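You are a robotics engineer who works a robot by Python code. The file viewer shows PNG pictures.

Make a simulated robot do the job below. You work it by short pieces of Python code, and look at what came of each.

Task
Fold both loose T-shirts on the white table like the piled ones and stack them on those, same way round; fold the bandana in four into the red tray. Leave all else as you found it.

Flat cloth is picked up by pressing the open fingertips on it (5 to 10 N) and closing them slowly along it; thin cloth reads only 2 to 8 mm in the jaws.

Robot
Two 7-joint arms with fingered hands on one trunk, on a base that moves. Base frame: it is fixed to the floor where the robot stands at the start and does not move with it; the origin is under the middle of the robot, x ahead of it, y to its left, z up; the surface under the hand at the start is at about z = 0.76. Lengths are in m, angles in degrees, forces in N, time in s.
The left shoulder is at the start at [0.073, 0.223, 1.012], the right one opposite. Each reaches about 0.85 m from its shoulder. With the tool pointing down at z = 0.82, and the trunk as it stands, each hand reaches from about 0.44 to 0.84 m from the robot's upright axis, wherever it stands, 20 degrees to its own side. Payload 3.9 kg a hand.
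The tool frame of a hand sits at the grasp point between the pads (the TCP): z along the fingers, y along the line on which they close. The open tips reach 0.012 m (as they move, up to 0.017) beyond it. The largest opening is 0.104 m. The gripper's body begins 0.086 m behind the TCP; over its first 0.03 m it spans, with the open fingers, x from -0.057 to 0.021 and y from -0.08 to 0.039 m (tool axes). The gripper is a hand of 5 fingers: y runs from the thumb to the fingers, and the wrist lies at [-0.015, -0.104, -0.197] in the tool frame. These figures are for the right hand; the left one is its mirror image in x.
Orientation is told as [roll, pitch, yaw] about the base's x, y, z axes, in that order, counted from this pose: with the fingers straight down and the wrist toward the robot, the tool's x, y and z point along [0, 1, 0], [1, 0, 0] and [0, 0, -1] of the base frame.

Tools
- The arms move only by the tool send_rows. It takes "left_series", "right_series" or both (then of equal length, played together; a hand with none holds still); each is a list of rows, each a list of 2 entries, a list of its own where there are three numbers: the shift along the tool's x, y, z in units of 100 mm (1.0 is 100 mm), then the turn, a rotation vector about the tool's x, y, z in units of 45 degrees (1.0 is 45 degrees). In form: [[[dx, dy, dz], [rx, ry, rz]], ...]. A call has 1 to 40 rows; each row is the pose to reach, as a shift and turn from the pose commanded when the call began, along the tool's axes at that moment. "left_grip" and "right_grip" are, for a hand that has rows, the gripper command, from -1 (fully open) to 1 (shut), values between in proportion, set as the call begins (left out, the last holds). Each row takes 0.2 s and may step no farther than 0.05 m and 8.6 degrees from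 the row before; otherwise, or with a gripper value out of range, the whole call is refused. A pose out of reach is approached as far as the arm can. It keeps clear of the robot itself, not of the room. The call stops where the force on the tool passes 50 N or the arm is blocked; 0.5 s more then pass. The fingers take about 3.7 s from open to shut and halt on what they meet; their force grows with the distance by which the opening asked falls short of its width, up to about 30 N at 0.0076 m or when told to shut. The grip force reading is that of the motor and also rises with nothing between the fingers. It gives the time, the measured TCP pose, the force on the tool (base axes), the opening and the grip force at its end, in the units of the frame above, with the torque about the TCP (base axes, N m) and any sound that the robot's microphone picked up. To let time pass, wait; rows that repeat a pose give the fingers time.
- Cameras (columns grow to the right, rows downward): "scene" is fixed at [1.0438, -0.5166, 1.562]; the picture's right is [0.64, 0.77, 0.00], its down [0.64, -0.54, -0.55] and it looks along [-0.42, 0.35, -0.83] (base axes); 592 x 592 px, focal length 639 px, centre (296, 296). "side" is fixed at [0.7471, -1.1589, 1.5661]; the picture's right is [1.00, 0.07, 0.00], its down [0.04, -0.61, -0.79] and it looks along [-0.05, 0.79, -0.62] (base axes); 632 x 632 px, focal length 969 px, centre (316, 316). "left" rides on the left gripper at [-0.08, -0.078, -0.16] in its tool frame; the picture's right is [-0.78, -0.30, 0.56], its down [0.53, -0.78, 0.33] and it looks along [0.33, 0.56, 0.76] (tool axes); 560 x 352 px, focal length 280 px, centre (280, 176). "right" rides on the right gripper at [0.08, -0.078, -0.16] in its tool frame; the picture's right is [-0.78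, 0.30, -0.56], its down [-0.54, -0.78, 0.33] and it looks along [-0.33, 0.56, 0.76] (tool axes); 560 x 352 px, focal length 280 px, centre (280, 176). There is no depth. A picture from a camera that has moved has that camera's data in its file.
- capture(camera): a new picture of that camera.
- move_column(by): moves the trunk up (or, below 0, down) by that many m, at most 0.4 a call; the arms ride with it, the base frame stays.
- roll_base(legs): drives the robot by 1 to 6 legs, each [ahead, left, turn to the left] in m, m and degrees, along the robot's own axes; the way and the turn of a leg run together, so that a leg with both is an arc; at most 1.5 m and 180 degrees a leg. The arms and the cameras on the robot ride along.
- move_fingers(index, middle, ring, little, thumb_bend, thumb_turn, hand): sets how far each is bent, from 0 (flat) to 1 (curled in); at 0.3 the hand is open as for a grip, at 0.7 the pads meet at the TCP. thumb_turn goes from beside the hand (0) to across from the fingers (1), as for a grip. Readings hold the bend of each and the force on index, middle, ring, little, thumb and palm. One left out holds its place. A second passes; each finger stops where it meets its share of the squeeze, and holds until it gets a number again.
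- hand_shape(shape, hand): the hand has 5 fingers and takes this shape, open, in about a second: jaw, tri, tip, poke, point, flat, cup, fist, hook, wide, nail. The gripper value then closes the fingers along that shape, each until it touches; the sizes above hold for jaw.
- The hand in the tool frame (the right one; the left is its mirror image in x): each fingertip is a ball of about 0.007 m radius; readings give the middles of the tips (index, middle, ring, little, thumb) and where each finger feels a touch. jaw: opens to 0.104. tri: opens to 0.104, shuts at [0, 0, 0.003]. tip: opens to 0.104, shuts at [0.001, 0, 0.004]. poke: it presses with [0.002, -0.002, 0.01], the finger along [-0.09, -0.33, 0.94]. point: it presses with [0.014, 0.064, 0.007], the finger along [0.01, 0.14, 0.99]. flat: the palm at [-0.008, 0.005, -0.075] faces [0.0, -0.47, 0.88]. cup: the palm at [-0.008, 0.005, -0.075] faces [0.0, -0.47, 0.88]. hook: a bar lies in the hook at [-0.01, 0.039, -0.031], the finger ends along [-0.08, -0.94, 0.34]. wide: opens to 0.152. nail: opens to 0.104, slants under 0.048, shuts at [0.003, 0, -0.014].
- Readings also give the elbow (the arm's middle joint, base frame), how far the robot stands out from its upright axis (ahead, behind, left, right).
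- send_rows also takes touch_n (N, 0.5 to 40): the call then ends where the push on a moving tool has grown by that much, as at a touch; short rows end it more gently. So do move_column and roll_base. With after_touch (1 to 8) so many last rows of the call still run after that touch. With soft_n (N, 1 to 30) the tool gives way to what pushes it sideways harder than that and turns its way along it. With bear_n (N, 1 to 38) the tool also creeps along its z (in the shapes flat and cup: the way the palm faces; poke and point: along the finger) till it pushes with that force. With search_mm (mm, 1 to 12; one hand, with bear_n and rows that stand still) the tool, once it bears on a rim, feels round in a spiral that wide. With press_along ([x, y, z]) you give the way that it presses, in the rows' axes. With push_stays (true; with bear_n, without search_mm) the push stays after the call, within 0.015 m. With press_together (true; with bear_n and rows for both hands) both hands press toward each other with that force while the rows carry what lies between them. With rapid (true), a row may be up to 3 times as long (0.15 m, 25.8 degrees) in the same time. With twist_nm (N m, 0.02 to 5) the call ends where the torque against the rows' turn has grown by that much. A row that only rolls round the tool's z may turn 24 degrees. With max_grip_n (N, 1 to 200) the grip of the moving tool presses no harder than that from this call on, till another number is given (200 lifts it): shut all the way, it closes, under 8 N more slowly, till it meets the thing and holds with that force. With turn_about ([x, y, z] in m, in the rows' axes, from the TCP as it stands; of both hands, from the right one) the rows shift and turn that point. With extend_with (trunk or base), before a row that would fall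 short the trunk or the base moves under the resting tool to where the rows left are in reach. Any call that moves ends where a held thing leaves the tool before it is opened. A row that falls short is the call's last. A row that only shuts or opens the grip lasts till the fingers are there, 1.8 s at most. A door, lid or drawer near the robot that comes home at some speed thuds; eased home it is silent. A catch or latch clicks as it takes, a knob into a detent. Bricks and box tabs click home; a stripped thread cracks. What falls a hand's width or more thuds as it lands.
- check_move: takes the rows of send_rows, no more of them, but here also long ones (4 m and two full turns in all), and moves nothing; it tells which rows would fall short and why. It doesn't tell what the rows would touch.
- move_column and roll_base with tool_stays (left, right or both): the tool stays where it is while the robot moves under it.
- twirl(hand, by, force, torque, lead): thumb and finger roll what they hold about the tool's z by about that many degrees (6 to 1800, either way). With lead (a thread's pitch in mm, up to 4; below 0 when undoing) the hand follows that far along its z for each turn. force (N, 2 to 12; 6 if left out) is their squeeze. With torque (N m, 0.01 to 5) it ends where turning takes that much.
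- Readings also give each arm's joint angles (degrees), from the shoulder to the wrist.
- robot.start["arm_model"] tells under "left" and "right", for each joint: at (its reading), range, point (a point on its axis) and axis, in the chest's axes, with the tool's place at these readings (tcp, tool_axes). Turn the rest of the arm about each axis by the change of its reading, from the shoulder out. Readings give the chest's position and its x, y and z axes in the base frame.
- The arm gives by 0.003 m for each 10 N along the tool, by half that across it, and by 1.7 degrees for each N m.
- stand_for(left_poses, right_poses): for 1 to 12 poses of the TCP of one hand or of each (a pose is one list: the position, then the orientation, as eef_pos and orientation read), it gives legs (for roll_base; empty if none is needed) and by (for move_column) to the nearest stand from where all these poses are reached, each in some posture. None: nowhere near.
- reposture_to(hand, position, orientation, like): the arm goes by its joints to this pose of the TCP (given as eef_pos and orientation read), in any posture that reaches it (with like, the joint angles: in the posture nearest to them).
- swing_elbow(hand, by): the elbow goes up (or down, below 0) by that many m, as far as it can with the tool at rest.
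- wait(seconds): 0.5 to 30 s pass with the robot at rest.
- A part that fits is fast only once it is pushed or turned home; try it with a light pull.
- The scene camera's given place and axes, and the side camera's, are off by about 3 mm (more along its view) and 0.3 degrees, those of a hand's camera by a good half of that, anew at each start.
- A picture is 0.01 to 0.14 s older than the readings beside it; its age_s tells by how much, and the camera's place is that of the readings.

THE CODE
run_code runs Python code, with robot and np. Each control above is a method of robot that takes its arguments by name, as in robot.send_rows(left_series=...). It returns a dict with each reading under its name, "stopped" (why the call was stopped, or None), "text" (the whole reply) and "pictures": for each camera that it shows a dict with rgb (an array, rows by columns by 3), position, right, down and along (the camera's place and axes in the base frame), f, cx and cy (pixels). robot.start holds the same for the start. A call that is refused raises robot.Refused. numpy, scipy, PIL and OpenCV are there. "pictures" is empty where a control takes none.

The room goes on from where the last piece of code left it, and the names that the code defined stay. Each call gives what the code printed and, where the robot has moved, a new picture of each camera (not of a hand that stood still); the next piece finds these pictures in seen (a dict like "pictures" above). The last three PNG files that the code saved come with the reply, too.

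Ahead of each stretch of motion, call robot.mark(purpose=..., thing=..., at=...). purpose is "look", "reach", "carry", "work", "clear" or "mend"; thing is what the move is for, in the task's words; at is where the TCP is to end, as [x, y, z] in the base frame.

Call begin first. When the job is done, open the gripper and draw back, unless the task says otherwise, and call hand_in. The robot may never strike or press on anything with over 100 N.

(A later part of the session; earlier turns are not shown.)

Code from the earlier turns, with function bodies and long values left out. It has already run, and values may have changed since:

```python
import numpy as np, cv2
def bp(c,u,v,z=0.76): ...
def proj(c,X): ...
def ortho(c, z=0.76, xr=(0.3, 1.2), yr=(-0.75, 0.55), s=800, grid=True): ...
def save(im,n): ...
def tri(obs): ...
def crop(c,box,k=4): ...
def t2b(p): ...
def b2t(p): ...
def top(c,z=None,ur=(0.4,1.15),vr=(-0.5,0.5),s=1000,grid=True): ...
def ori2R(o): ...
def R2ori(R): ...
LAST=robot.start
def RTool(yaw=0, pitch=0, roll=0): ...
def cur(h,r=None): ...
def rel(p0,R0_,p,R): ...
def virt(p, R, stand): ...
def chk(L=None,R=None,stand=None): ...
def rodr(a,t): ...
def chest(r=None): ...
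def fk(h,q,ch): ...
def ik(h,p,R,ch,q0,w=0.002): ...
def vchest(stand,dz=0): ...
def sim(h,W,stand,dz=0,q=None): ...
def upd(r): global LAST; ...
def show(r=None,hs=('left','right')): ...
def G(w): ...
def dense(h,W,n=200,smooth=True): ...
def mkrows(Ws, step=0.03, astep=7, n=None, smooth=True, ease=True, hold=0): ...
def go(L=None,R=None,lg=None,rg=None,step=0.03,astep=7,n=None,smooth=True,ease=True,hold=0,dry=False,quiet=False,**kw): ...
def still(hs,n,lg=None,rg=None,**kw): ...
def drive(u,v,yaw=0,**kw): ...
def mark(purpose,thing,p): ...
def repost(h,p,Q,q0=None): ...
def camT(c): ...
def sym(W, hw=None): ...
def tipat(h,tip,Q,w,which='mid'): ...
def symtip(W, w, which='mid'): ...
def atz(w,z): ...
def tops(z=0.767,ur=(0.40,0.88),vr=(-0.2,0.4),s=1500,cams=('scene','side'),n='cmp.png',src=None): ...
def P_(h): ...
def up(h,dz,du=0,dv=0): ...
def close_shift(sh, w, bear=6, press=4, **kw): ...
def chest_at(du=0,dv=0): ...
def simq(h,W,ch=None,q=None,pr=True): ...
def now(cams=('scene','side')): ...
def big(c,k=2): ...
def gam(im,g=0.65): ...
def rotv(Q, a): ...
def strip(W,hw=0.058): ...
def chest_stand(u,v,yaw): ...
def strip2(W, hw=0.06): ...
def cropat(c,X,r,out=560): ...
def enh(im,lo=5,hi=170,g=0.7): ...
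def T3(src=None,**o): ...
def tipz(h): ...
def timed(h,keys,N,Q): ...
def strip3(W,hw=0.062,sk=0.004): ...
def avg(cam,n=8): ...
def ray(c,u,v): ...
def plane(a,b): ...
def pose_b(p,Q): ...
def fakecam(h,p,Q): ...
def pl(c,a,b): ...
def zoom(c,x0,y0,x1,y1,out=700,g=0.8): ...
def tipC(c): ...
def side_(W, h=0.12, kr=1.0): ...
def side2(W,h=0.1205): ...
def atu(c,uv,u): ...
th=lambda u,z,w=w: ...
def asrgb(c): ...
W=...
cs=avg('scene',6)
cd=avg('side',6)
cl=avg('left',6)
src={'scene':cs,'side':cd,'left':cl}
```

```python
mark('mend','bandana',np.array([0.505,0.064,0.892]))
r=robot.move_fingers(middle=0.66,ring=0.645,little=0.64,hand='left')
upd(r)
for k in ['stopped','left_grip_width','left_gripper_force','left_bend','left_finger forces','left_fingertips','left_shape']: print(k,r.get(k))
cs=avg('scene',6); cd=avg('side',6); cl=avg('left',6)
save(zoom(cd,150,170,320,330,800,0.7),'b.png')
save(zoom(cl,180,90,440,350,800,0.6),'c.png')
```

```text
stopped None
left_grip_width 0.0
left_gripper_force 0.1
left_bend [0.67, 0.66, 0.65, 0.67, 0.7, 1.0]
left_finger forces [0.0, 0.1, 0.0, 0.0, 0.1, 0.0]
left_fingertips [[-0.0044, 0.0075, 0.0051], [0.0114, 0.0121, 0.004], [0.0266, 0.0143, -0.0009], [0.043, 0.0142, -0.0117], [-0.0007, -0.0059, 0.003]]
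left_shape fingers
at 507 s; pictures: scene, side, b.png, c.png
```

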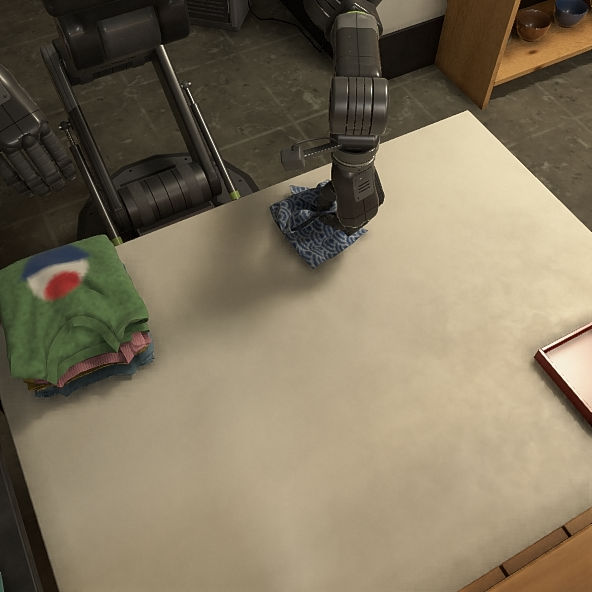

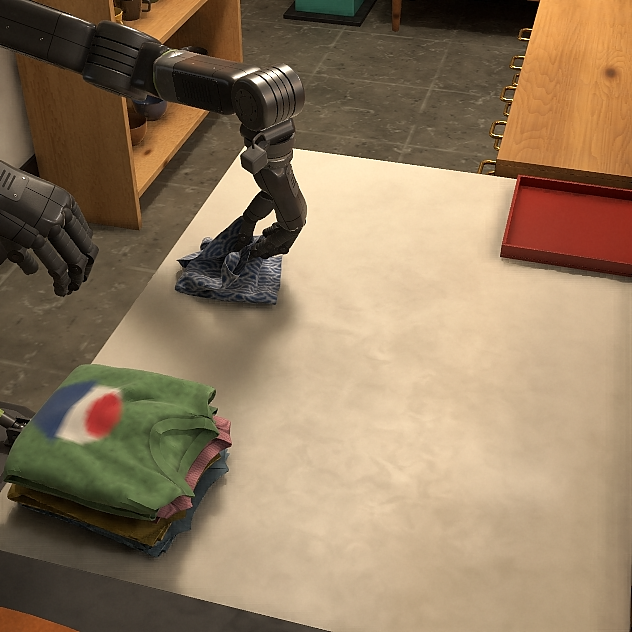

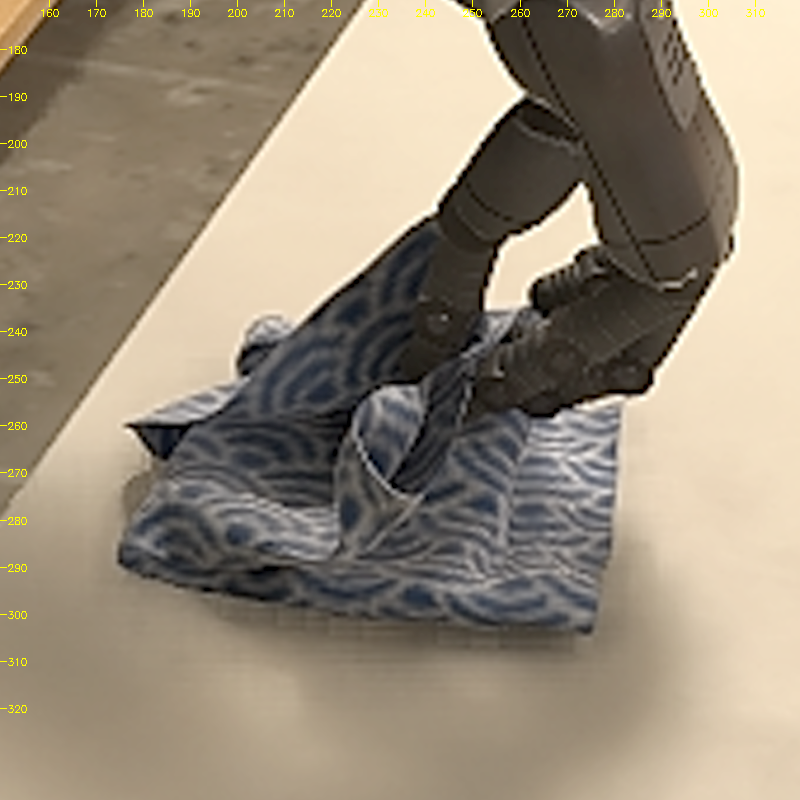

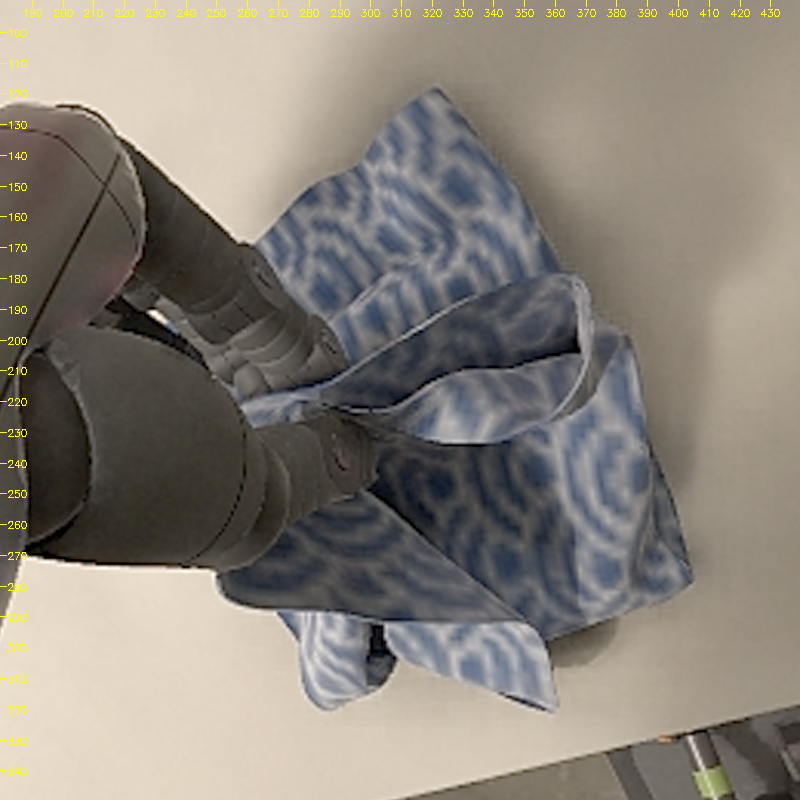

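```python
r=robot.move_fingers(index=0.71,hand='left')
upd(r)
for k in ['stopped','left_grip_width','left_gripper_force','left_bend','left_finger forces','left_fingertips','left_shape']: print(k,r.get(k))
Wb=[(np.array([0.553,0.062,0.848]),RTool(6,-27,0)),(np.array([0.525,0.064,0.878]),RTool(4,-16,0)),(np.array([0.508,0.066,0.905]),RTool(2,-8,0))]
mark('mend','bandana',Wb[-1][0])
go(L=Wb,step=0.015,astep=4)
cs=avg('scene',6); cd=avg('side',6); cl=avg('left',6)
save(zoom(cs,230,110,400,280,800,0.7),'a.png')
save(zoom(cd,120,150,300,330,800,0.7),'b.png')
save(zoom(cl,180,90,440,350,800,0.6),'c.png')
```

```text
stopped None
left_grip_width 0.0011
left_gripper_force 0.0
left_bend [0.56, 0.64, 0.64, 0.64, 0.7, 1.0]
left_finger forces [0.1, 0.0, 0.1, 0.0, 0.1, 0.0]
left_fingertips [[-0.0071, 0.0178, 0.0075], [0.0117, 0.0156, 0.0051], [0.0278, 0.0152, 0.0001], [0.0433, 0.0172, -0.0124], [0.0007, 0.0052, -0.0002]]
left_shape fingers
t 510.3 stopped None base [-0.012 -0.043] 0.5 chest z 1.0954
  left [0.5081 0.0662 0.9053] ori [-0.   8.   2.1] F [-0.3  0.1 -0.4] w 0.0016 gf 0.0 ff [0.0, 0.0, 0.1, 0.0, 0.0, 0.1] q [  72   28  -53  106   46 -105   58]
  > left joints allow a turn about the tool's z of: [160.0, -140.0]
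at 511 s; pictures: scene, left, side, a.png, b.png, c.png
```

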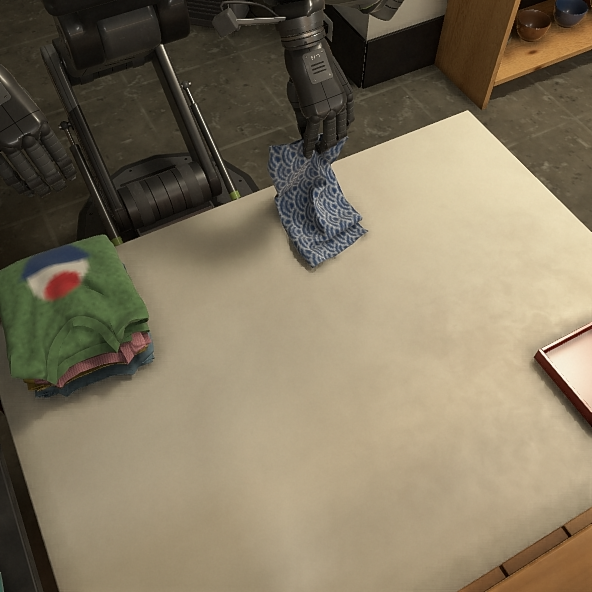

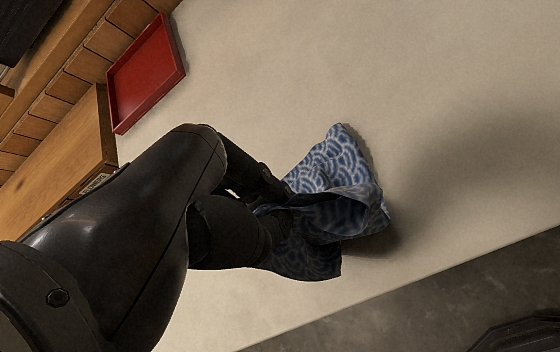

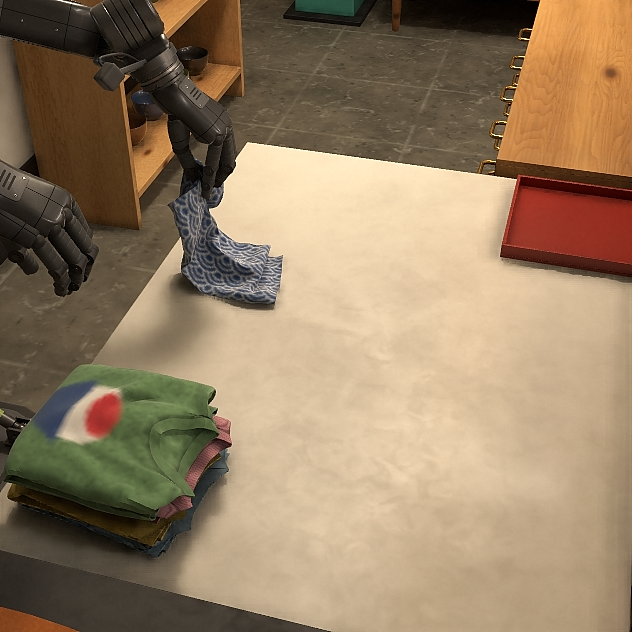

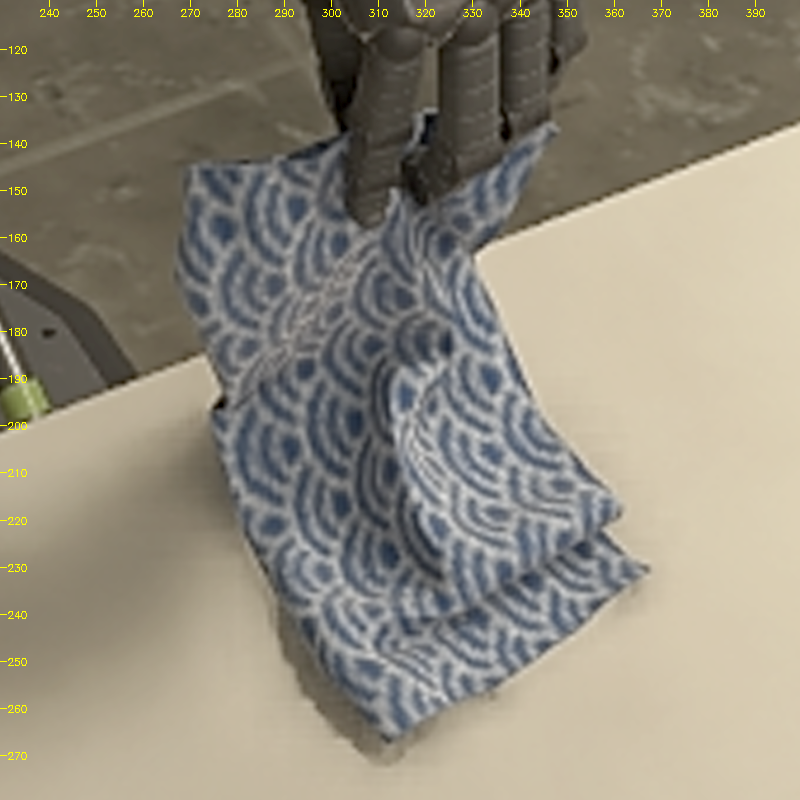

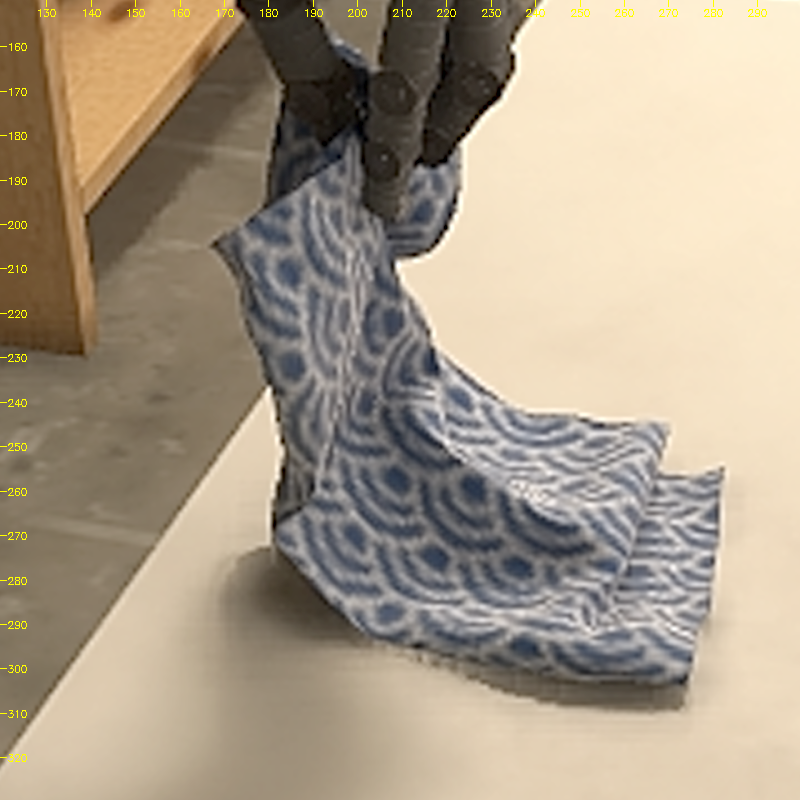

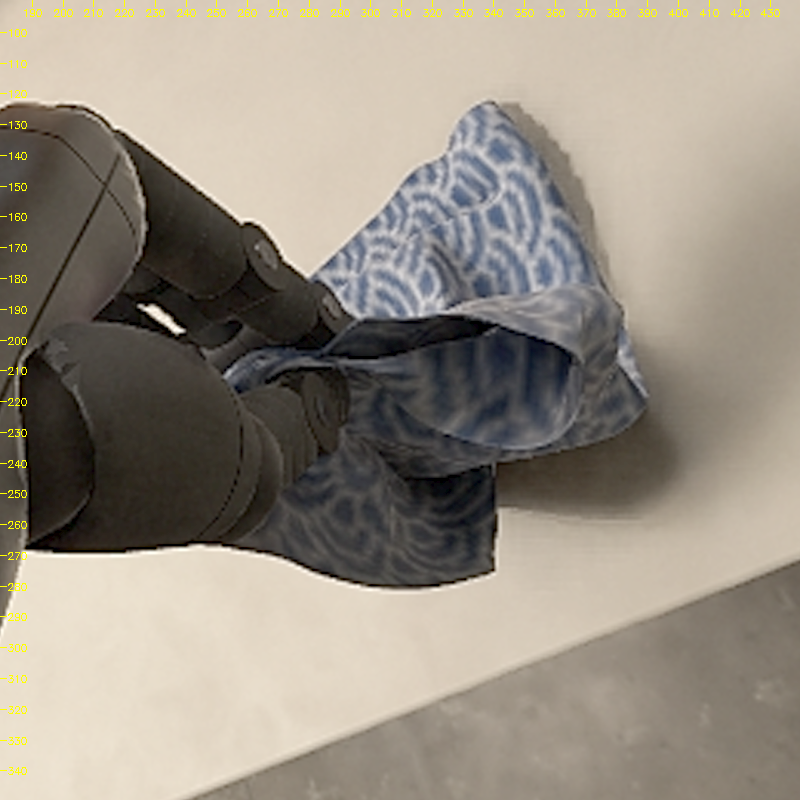

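```python
Wb=[(np.array([0.503,0.068,0.97]),RTool(0,-3,0)),(np.array([0.47,0.07,1.012]),RTool(0,0,0)),(np.array([0.412,0.07,1.012]),RTool(0,0,0))]
mark('mend','bandana',Wb[-1][0])
go(L=Wb,step=0.02,astep=4)
cs=avg('scene',6); cd=avg('side',6); cl=avg('left',6)
save(zoom(cs,190,40,380,230,800,0.7),'a.png')
save(zoom(cd,60,70,270,300,800,0.7),'b.png')
save(zoom(cl,180,90,440,350,800,0.6),'c.png')
```

```text
t 513.2 stopped None base [-0.012 -0.043] 0.5 chest z 1.0949
  left [0.4118 0.0709 1.0113] ori [-0.1  0.   0. ] F [-0.2 -0.1 -0.2] w 0.0016 gf 0.1 ff [0.0, 0.1, 0.0, 0.1, 0.0, 0.1] q [ 103   40  -72  128   71 -102   82]
  > left joints allow a turn about the tool's z of: [230.0, -130.0]
at 514 s; pictures: scene, left, side, a.png, b.png, c.png
```

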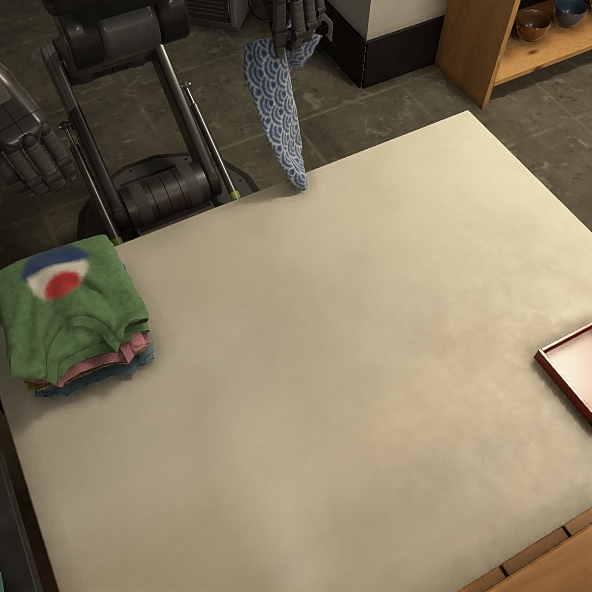

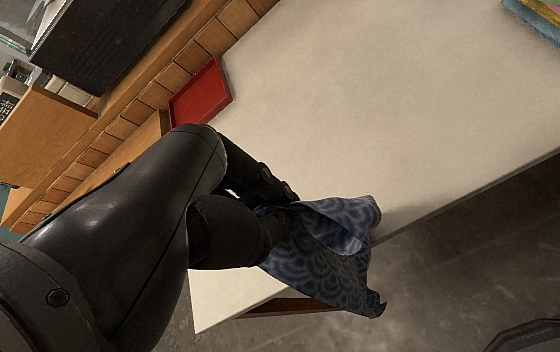

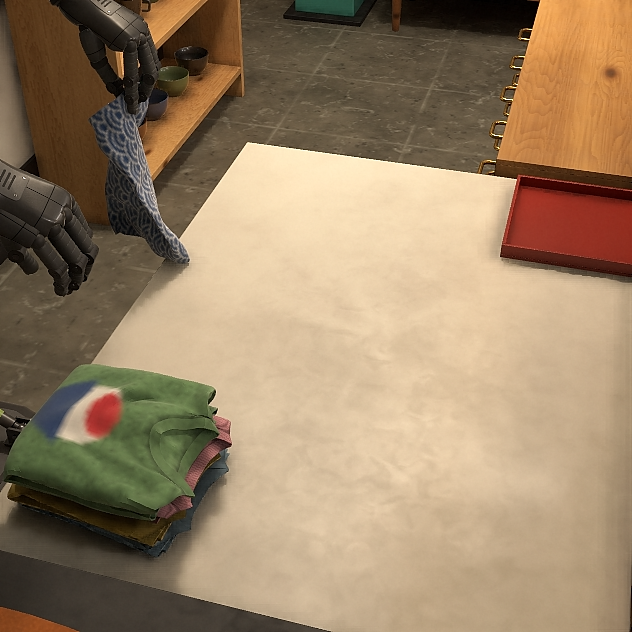

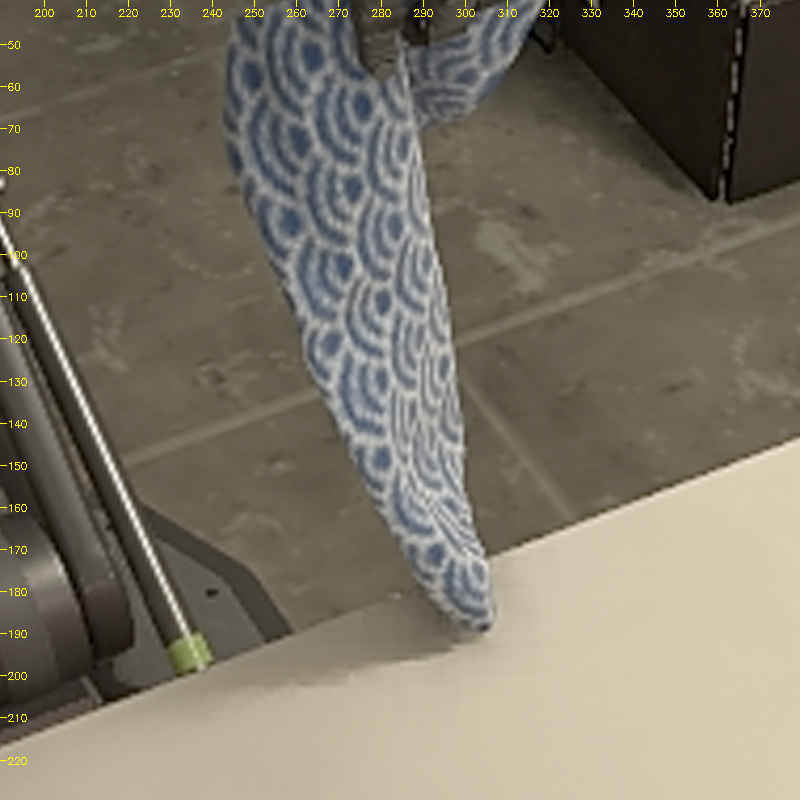

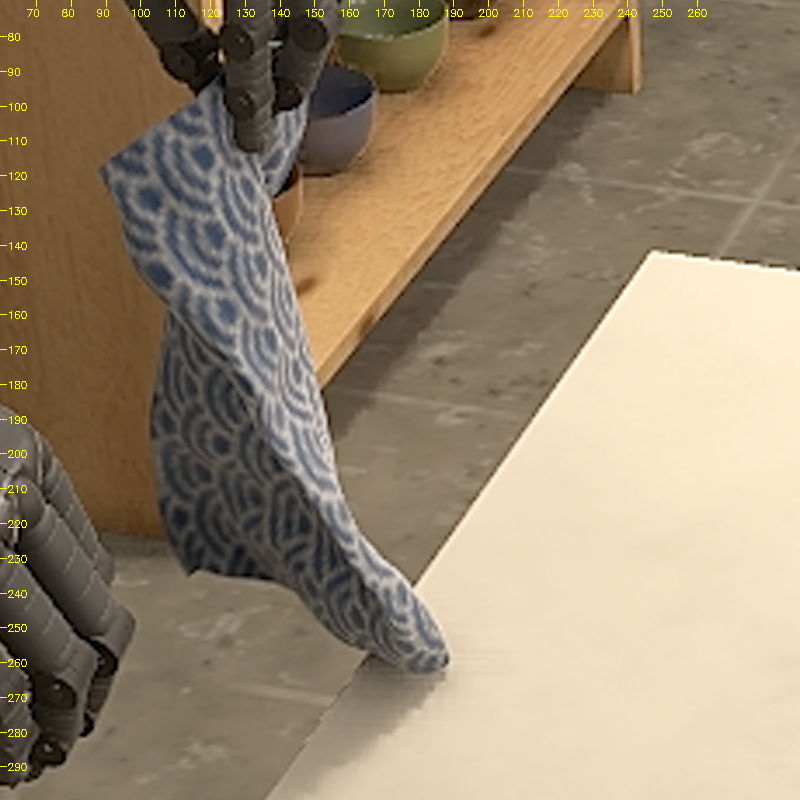

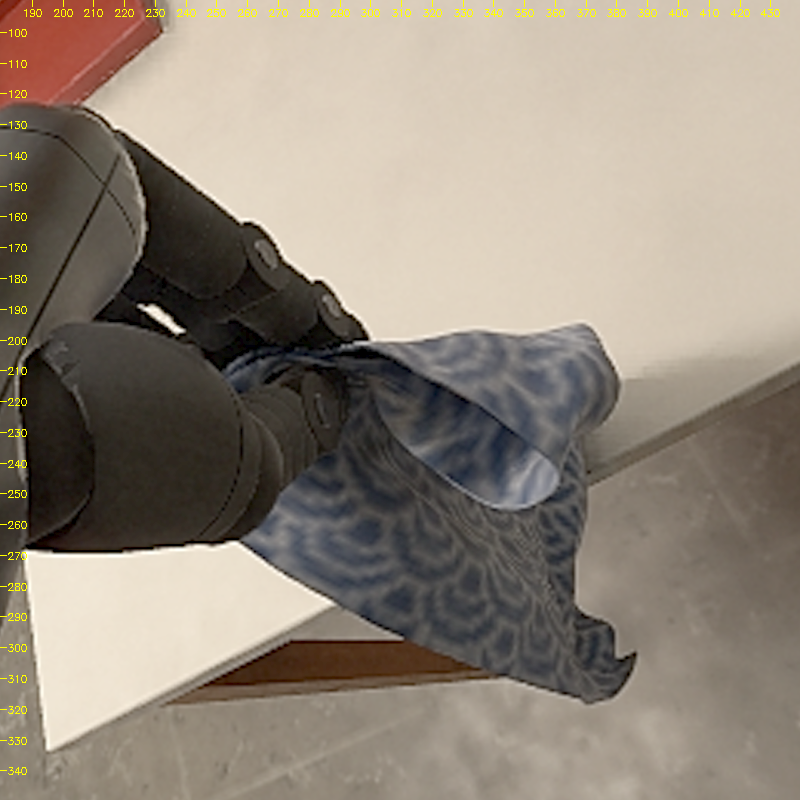

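```python
Wb=[(np.array([0.400,0.07,1.035]),RTool(-10,0,0))]
mark('mend','bandana',Wb[-1][0])
go(L=Wb,step=0.012,astep=4,hold=2)
cs=avg('scene',6); cd=avg('side',6); cl=avg('left',6)
save(zoom(cs,180,10,380,210,800,0.7),'a.png')
save(zoom(cd,40,50,260,280,800,0.7),'b.png')
save(zoom(cl,180,90,440,350,800,0.6),'c.png')
```

```text
t 515.2 stopped None base [-0.012 -0.043] 0.5 chest z 1.0949
  left [0.4    0.0696 1.0352] ori [  0.1   0.  -10. ] F [-0.4 -0.1 -0.5] w 0.0018 gf 0.0 ff [0.0, 0.1, 0.0, 0.0, 0.1, 0.0] q [105  42 -67 128  76 -98  71]
  > left joints allow a turn about the tool's z of: [220.0, -140.0]
at 515 s; pictures: scene, left, side, a.png, b.png, c.png
```

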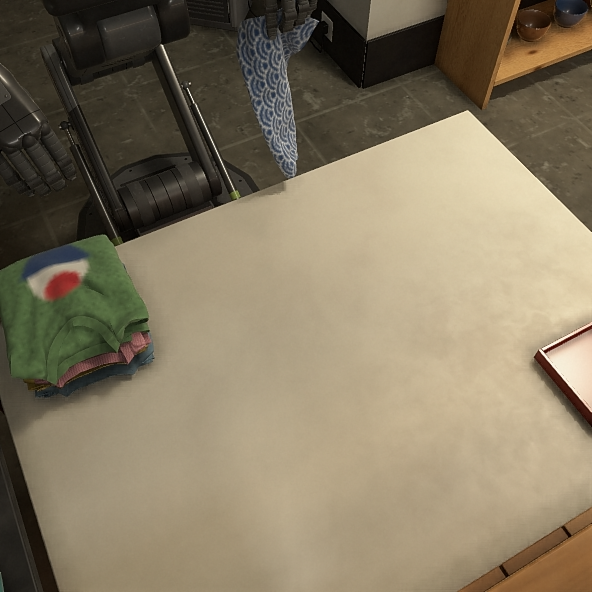

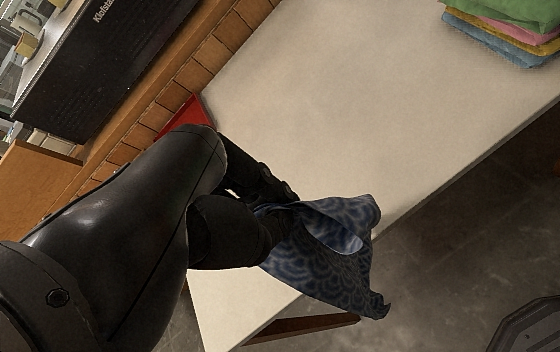

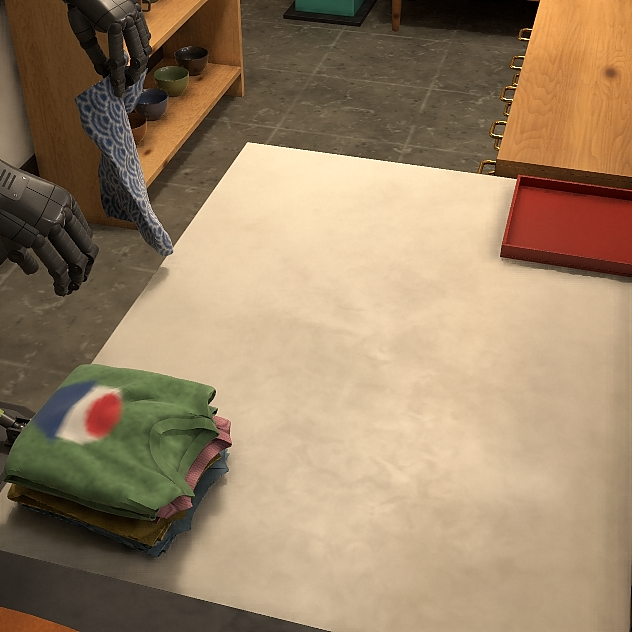

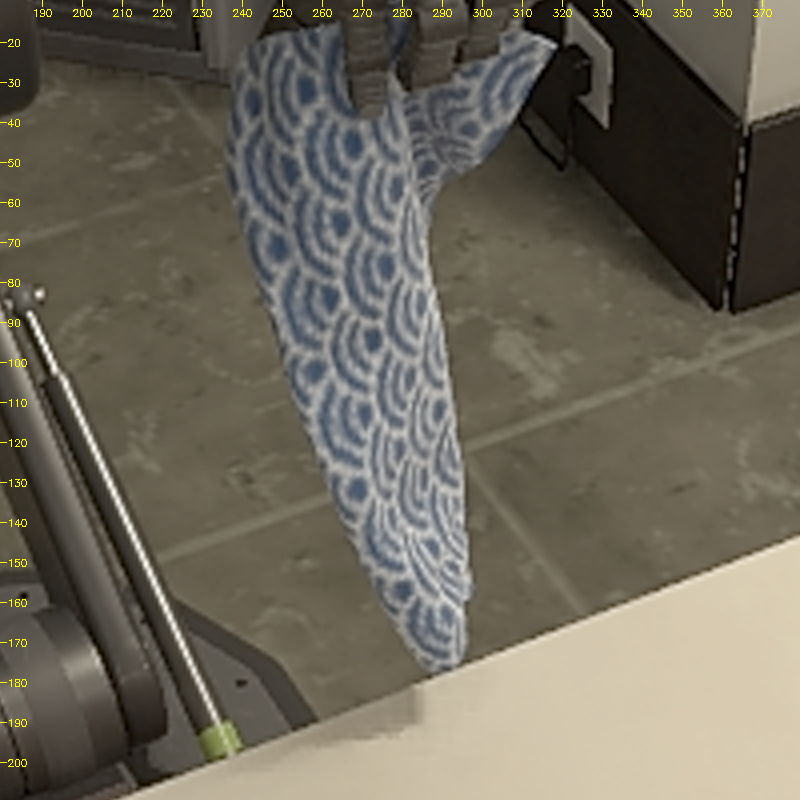

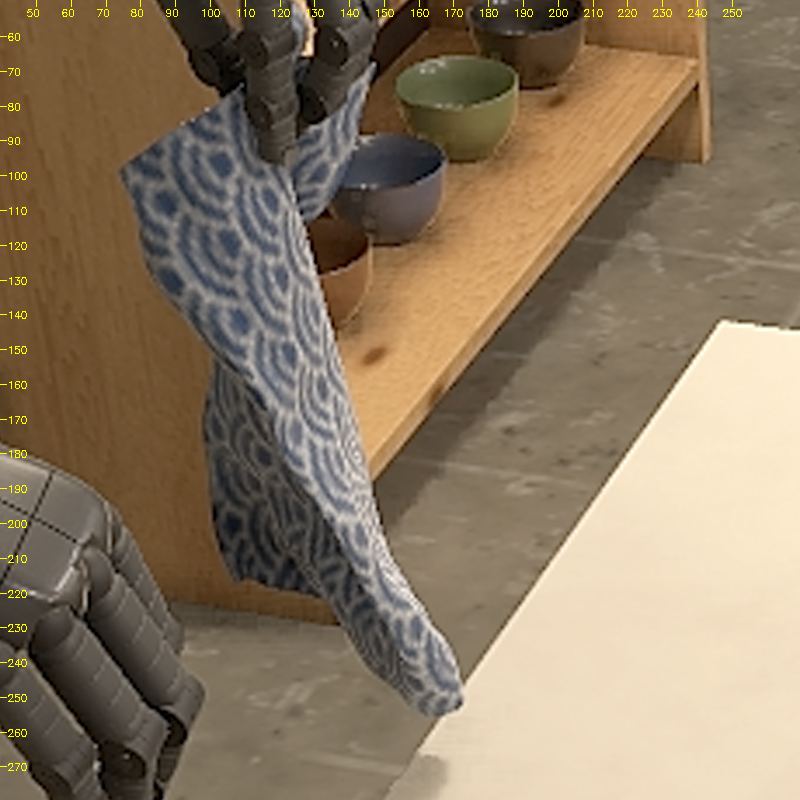

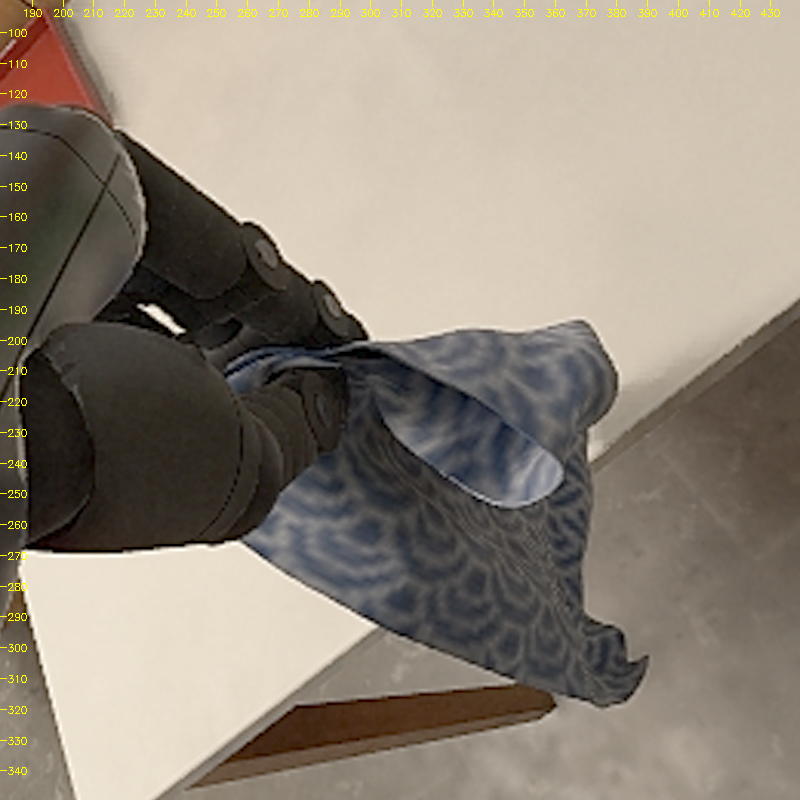

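```python
src={'scene':cs,'side':cd,'left':cl}
print('low fold corner',T3(src,scene=(292,177),side=(171,253),left=(368,194)))
print('low open corner',T3(src,side=(106,216),left=(389,303)))
print('low open b',T3(src,side=(99,180),left=(373,318)))
print('top fold corner',T3(src,scene=(241,20),side=(74,98),left=(361,246)))
print('top inner open corner',T3(src,scene=(318,20),side=(147,68)))
print(LAST['left_fingertips'],LAST['left_bend'])
save(zoom(cl,320,180,410,330,1000,0.45),'c.png')
save(zoom(cd,85,130,185,265,1000,0.55),'b.png')
```

```text
[0.481 0.037 0.813] [[-10.5, 2.9], [4.3, -2.6], [-6.9, 5.4]]
low fold corner [0.48149602 0.0374576  0.8128608 ]
[0.354 0.089 0.816] [[1.0, -0.4], [1.4, 0.5]]
low open corner [0.35423392 0.08904932 0.8162995 ]
[0.345 0.101 0.868] [[0.9, -0.4], [1.4, 0.5]]
low open b [0.34518292 0.10053244 0.86806465]
[0.363 0.037 1.025] [[-0.6, 0.2], [0.1, -0.0], [-1.3, 0.5]]
top fold corner [0.36337505 0.03737596 1.0247833 ]
[0.425 0.128 1.034] [[-0.1, -0.5], [0.3, 0.4]]
top inner open corner [0.42542327 0.12787801 1.03394553]
[[-0.0075, 0.0196, 0.009], [0.0117, 0.0156, 0.0051], [0.0278, 0.0152, 0.0001], [0.0433, 0.0172, -0.0124], [-0.001, 0.0082, -0.0014]] [0.54, 0.64, 0.64, 0.64, 0.71, 1.0]
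at 515 s; pictures: c.png, b.png
```

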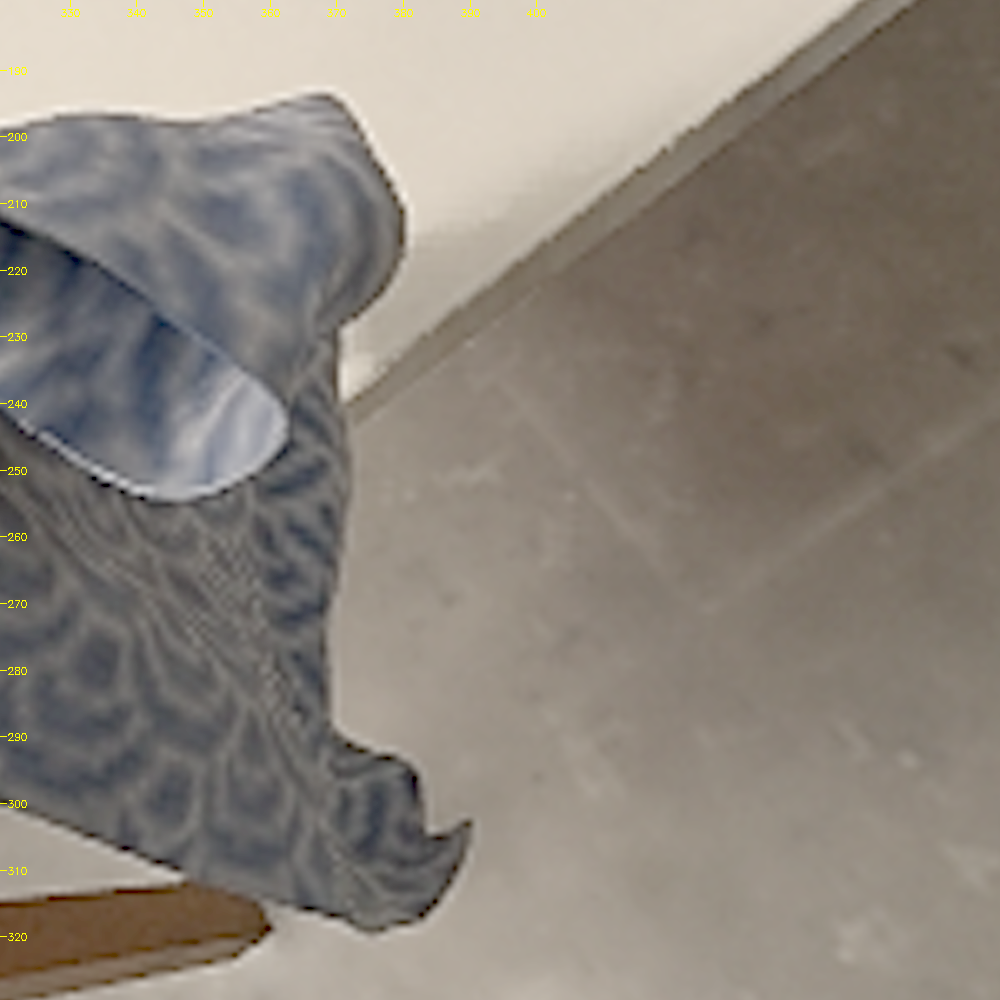

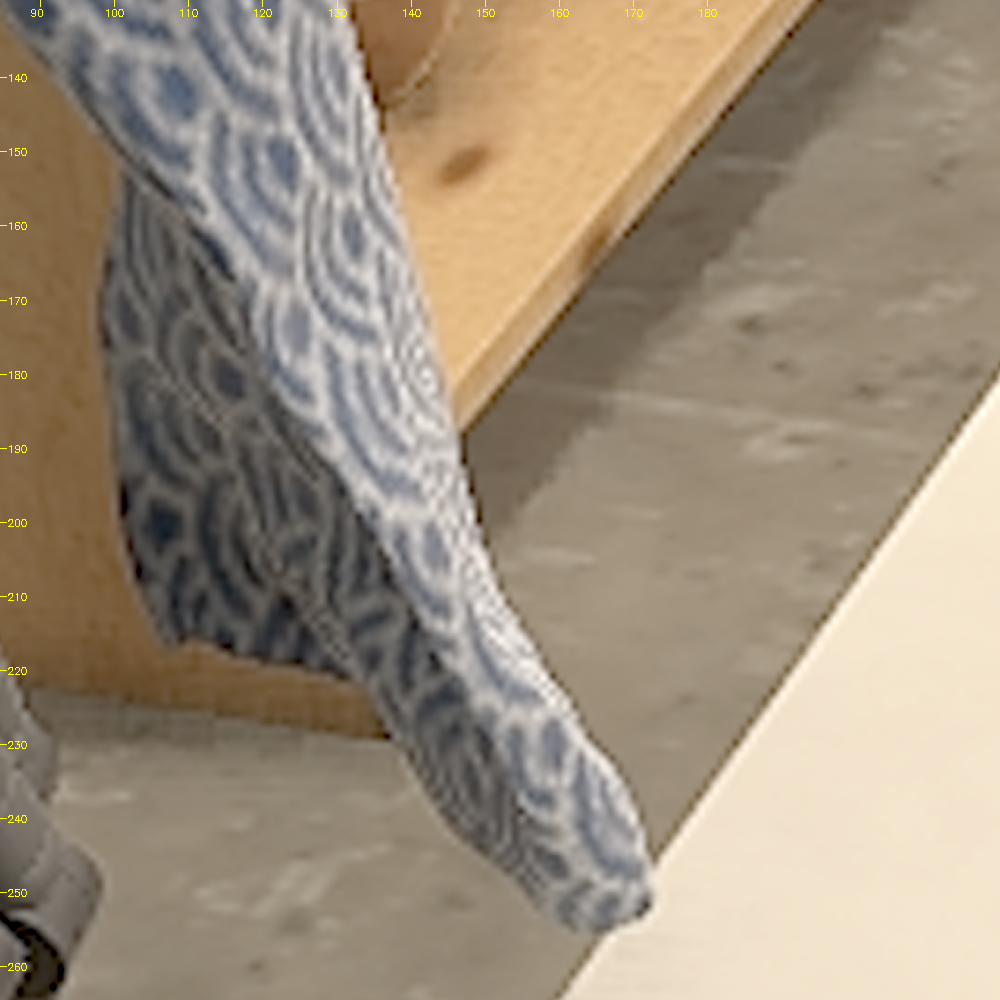

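```python
print('low fold corner',T3(src,scene=(292,177),side=(171,253)))
Wd=[(np.array([0.386,0.068,1.0]),RTool(-32,0,0)),(np.array([0.386,0.065,0.93]),RTool(-48,0,0)),(np.array([0.41,0.065,0.905]),RTool(-48,0,0)),(np.array([0.46,0.065,0.908]),RTool(-42,-3,0))]
We=[(np.array([0.52,0.065,0.905]),RTool(-28,-8,0)),(np.array([0.58,0.065,0.87]),RTool(-12,-14,0)),(np.array([0.625,0.065,0.825]),RTool(-3,-16,0)),(np.array([0.65,0.065,0.79]),RTool(0,-16,0))]
go(L=Wd+We,dry=True,step=0.03)
simq('left',Wd+We)
```

```text
[0.46  0.068 0.785] [[-0.0, 0.0], [-0.0, -0.1]]
low fold corner [0.45959049 0.06777369 0.78468368]
rows 18 ['every row is in reach']
left [0.386 0.068 1.   ] [105  51 -75 131  80 -78  50] err 0.000 0.0 elbow [0.25 0.42 1.13] wrist [0.31 0.14 1.2 ]
left [0.386 0.065 0.93 ] [ 94  55 -79 131  77 -65  30] err 0.000 0.0 elbow [0.23 0.44 1.09] wrist [0.33 0.15 1.13]
left [0.41  0.065 0.905] [ 91  54 -81 126  74 -62  27] err 0.000 0.0 elbow [0.24 0.43 1.07] wrist [0.35 0.15 1.1 ]
left [0.46  0.065 0.908] [ 92  47 -81 115  75 -66  28] err 0.000 0.0 elbow [0.26 0.41 1.08] wrist [0.4  0.14 1.11]
left [0.52  0.065 0.905] [ 96  38 -84 100  74 -71  35] err 0.000 0.0 elbow [0.3  0.37 1.09] wrist [0.46 0.11 1.11]
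left [0.58  0.065 0.87 ] [ 95  28 -88  80  73 -73  42] err 0.000 0.0 elbow [0.33 0.32 1.08] wrist [0.53 0.09 1.09]
left [0.625 0.065 0.825] [ 91  20 -88  63  71 -71  42] err 0.000 0.0 elbow [0.34 0.27 1.06] wrist [0.58 0.08 1.04]
left [0.65  0.065 0.79 ] [ 87  14 -87  50  69 -68  39] err 0.000 0.0 elbow [0.35 0.24 1.04] wrist [0.6  0.08 1.01]
at 515 s; pictures: scene, side
```

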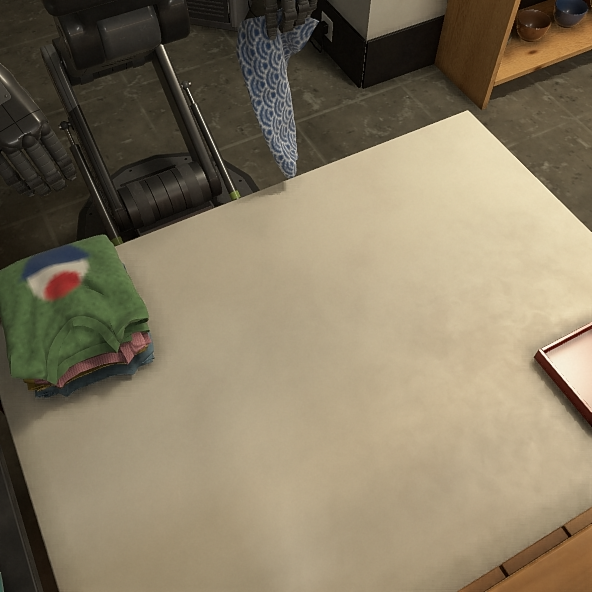

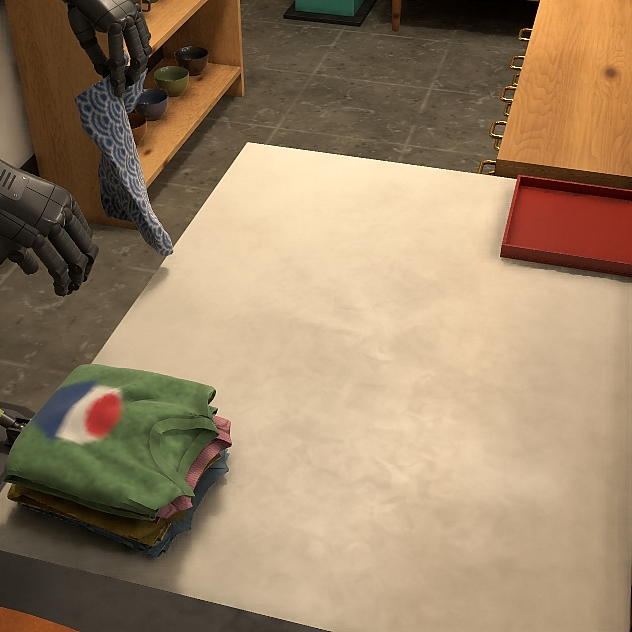

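```python
Wd=[(np.array([0.378,0.068,1.026]),RTool(-38,0,0)),(np.array([0.376,0.066,0.96]),RTool(-48,0,0)),(np.array([0.40,0.065,0.912]),RTool(-48,0,0)),(np.array([0.46,0.065,0.906]),RTool(-42,-3,0)),(np.array([0.50,0.065,0.906]),RTool(-34,-6,0))]
mark('mend','bandana',Wd[-1][0])
go(L=Wd,step=0.018,astep=6)
cs=avg('scene',6); cd=avg('side',6); cl=avg('left',6)
save(zoom(cs,210,90,400,280,800,0.7),'a.png')
save(zoom(cd,90,140,280,330,800,0.7),'b.png')
save(zoom(cl,220,90,480,350,800,0.55),'c.png')
```

```text
t 519.6 stopped None base [-0.012 -0.043] 0.5 chest z 1.0944
  left [0.5004 0.0646 0.906 ] ori [  0.2   5.9 -34. ] F [-0.5  0.2 -0.2] w 0.0018 gf 0.0 ff [0.1, 0.0, 0.1, 0.1, 0.0, 0.0] q [ 86  40 -72 106  70 -75  30]
  > left joints allow a turn about the tool's z of: [170.0, -170.0]
at 520 s; pictures: scene, left, side, a.png, b.png, c.png
```

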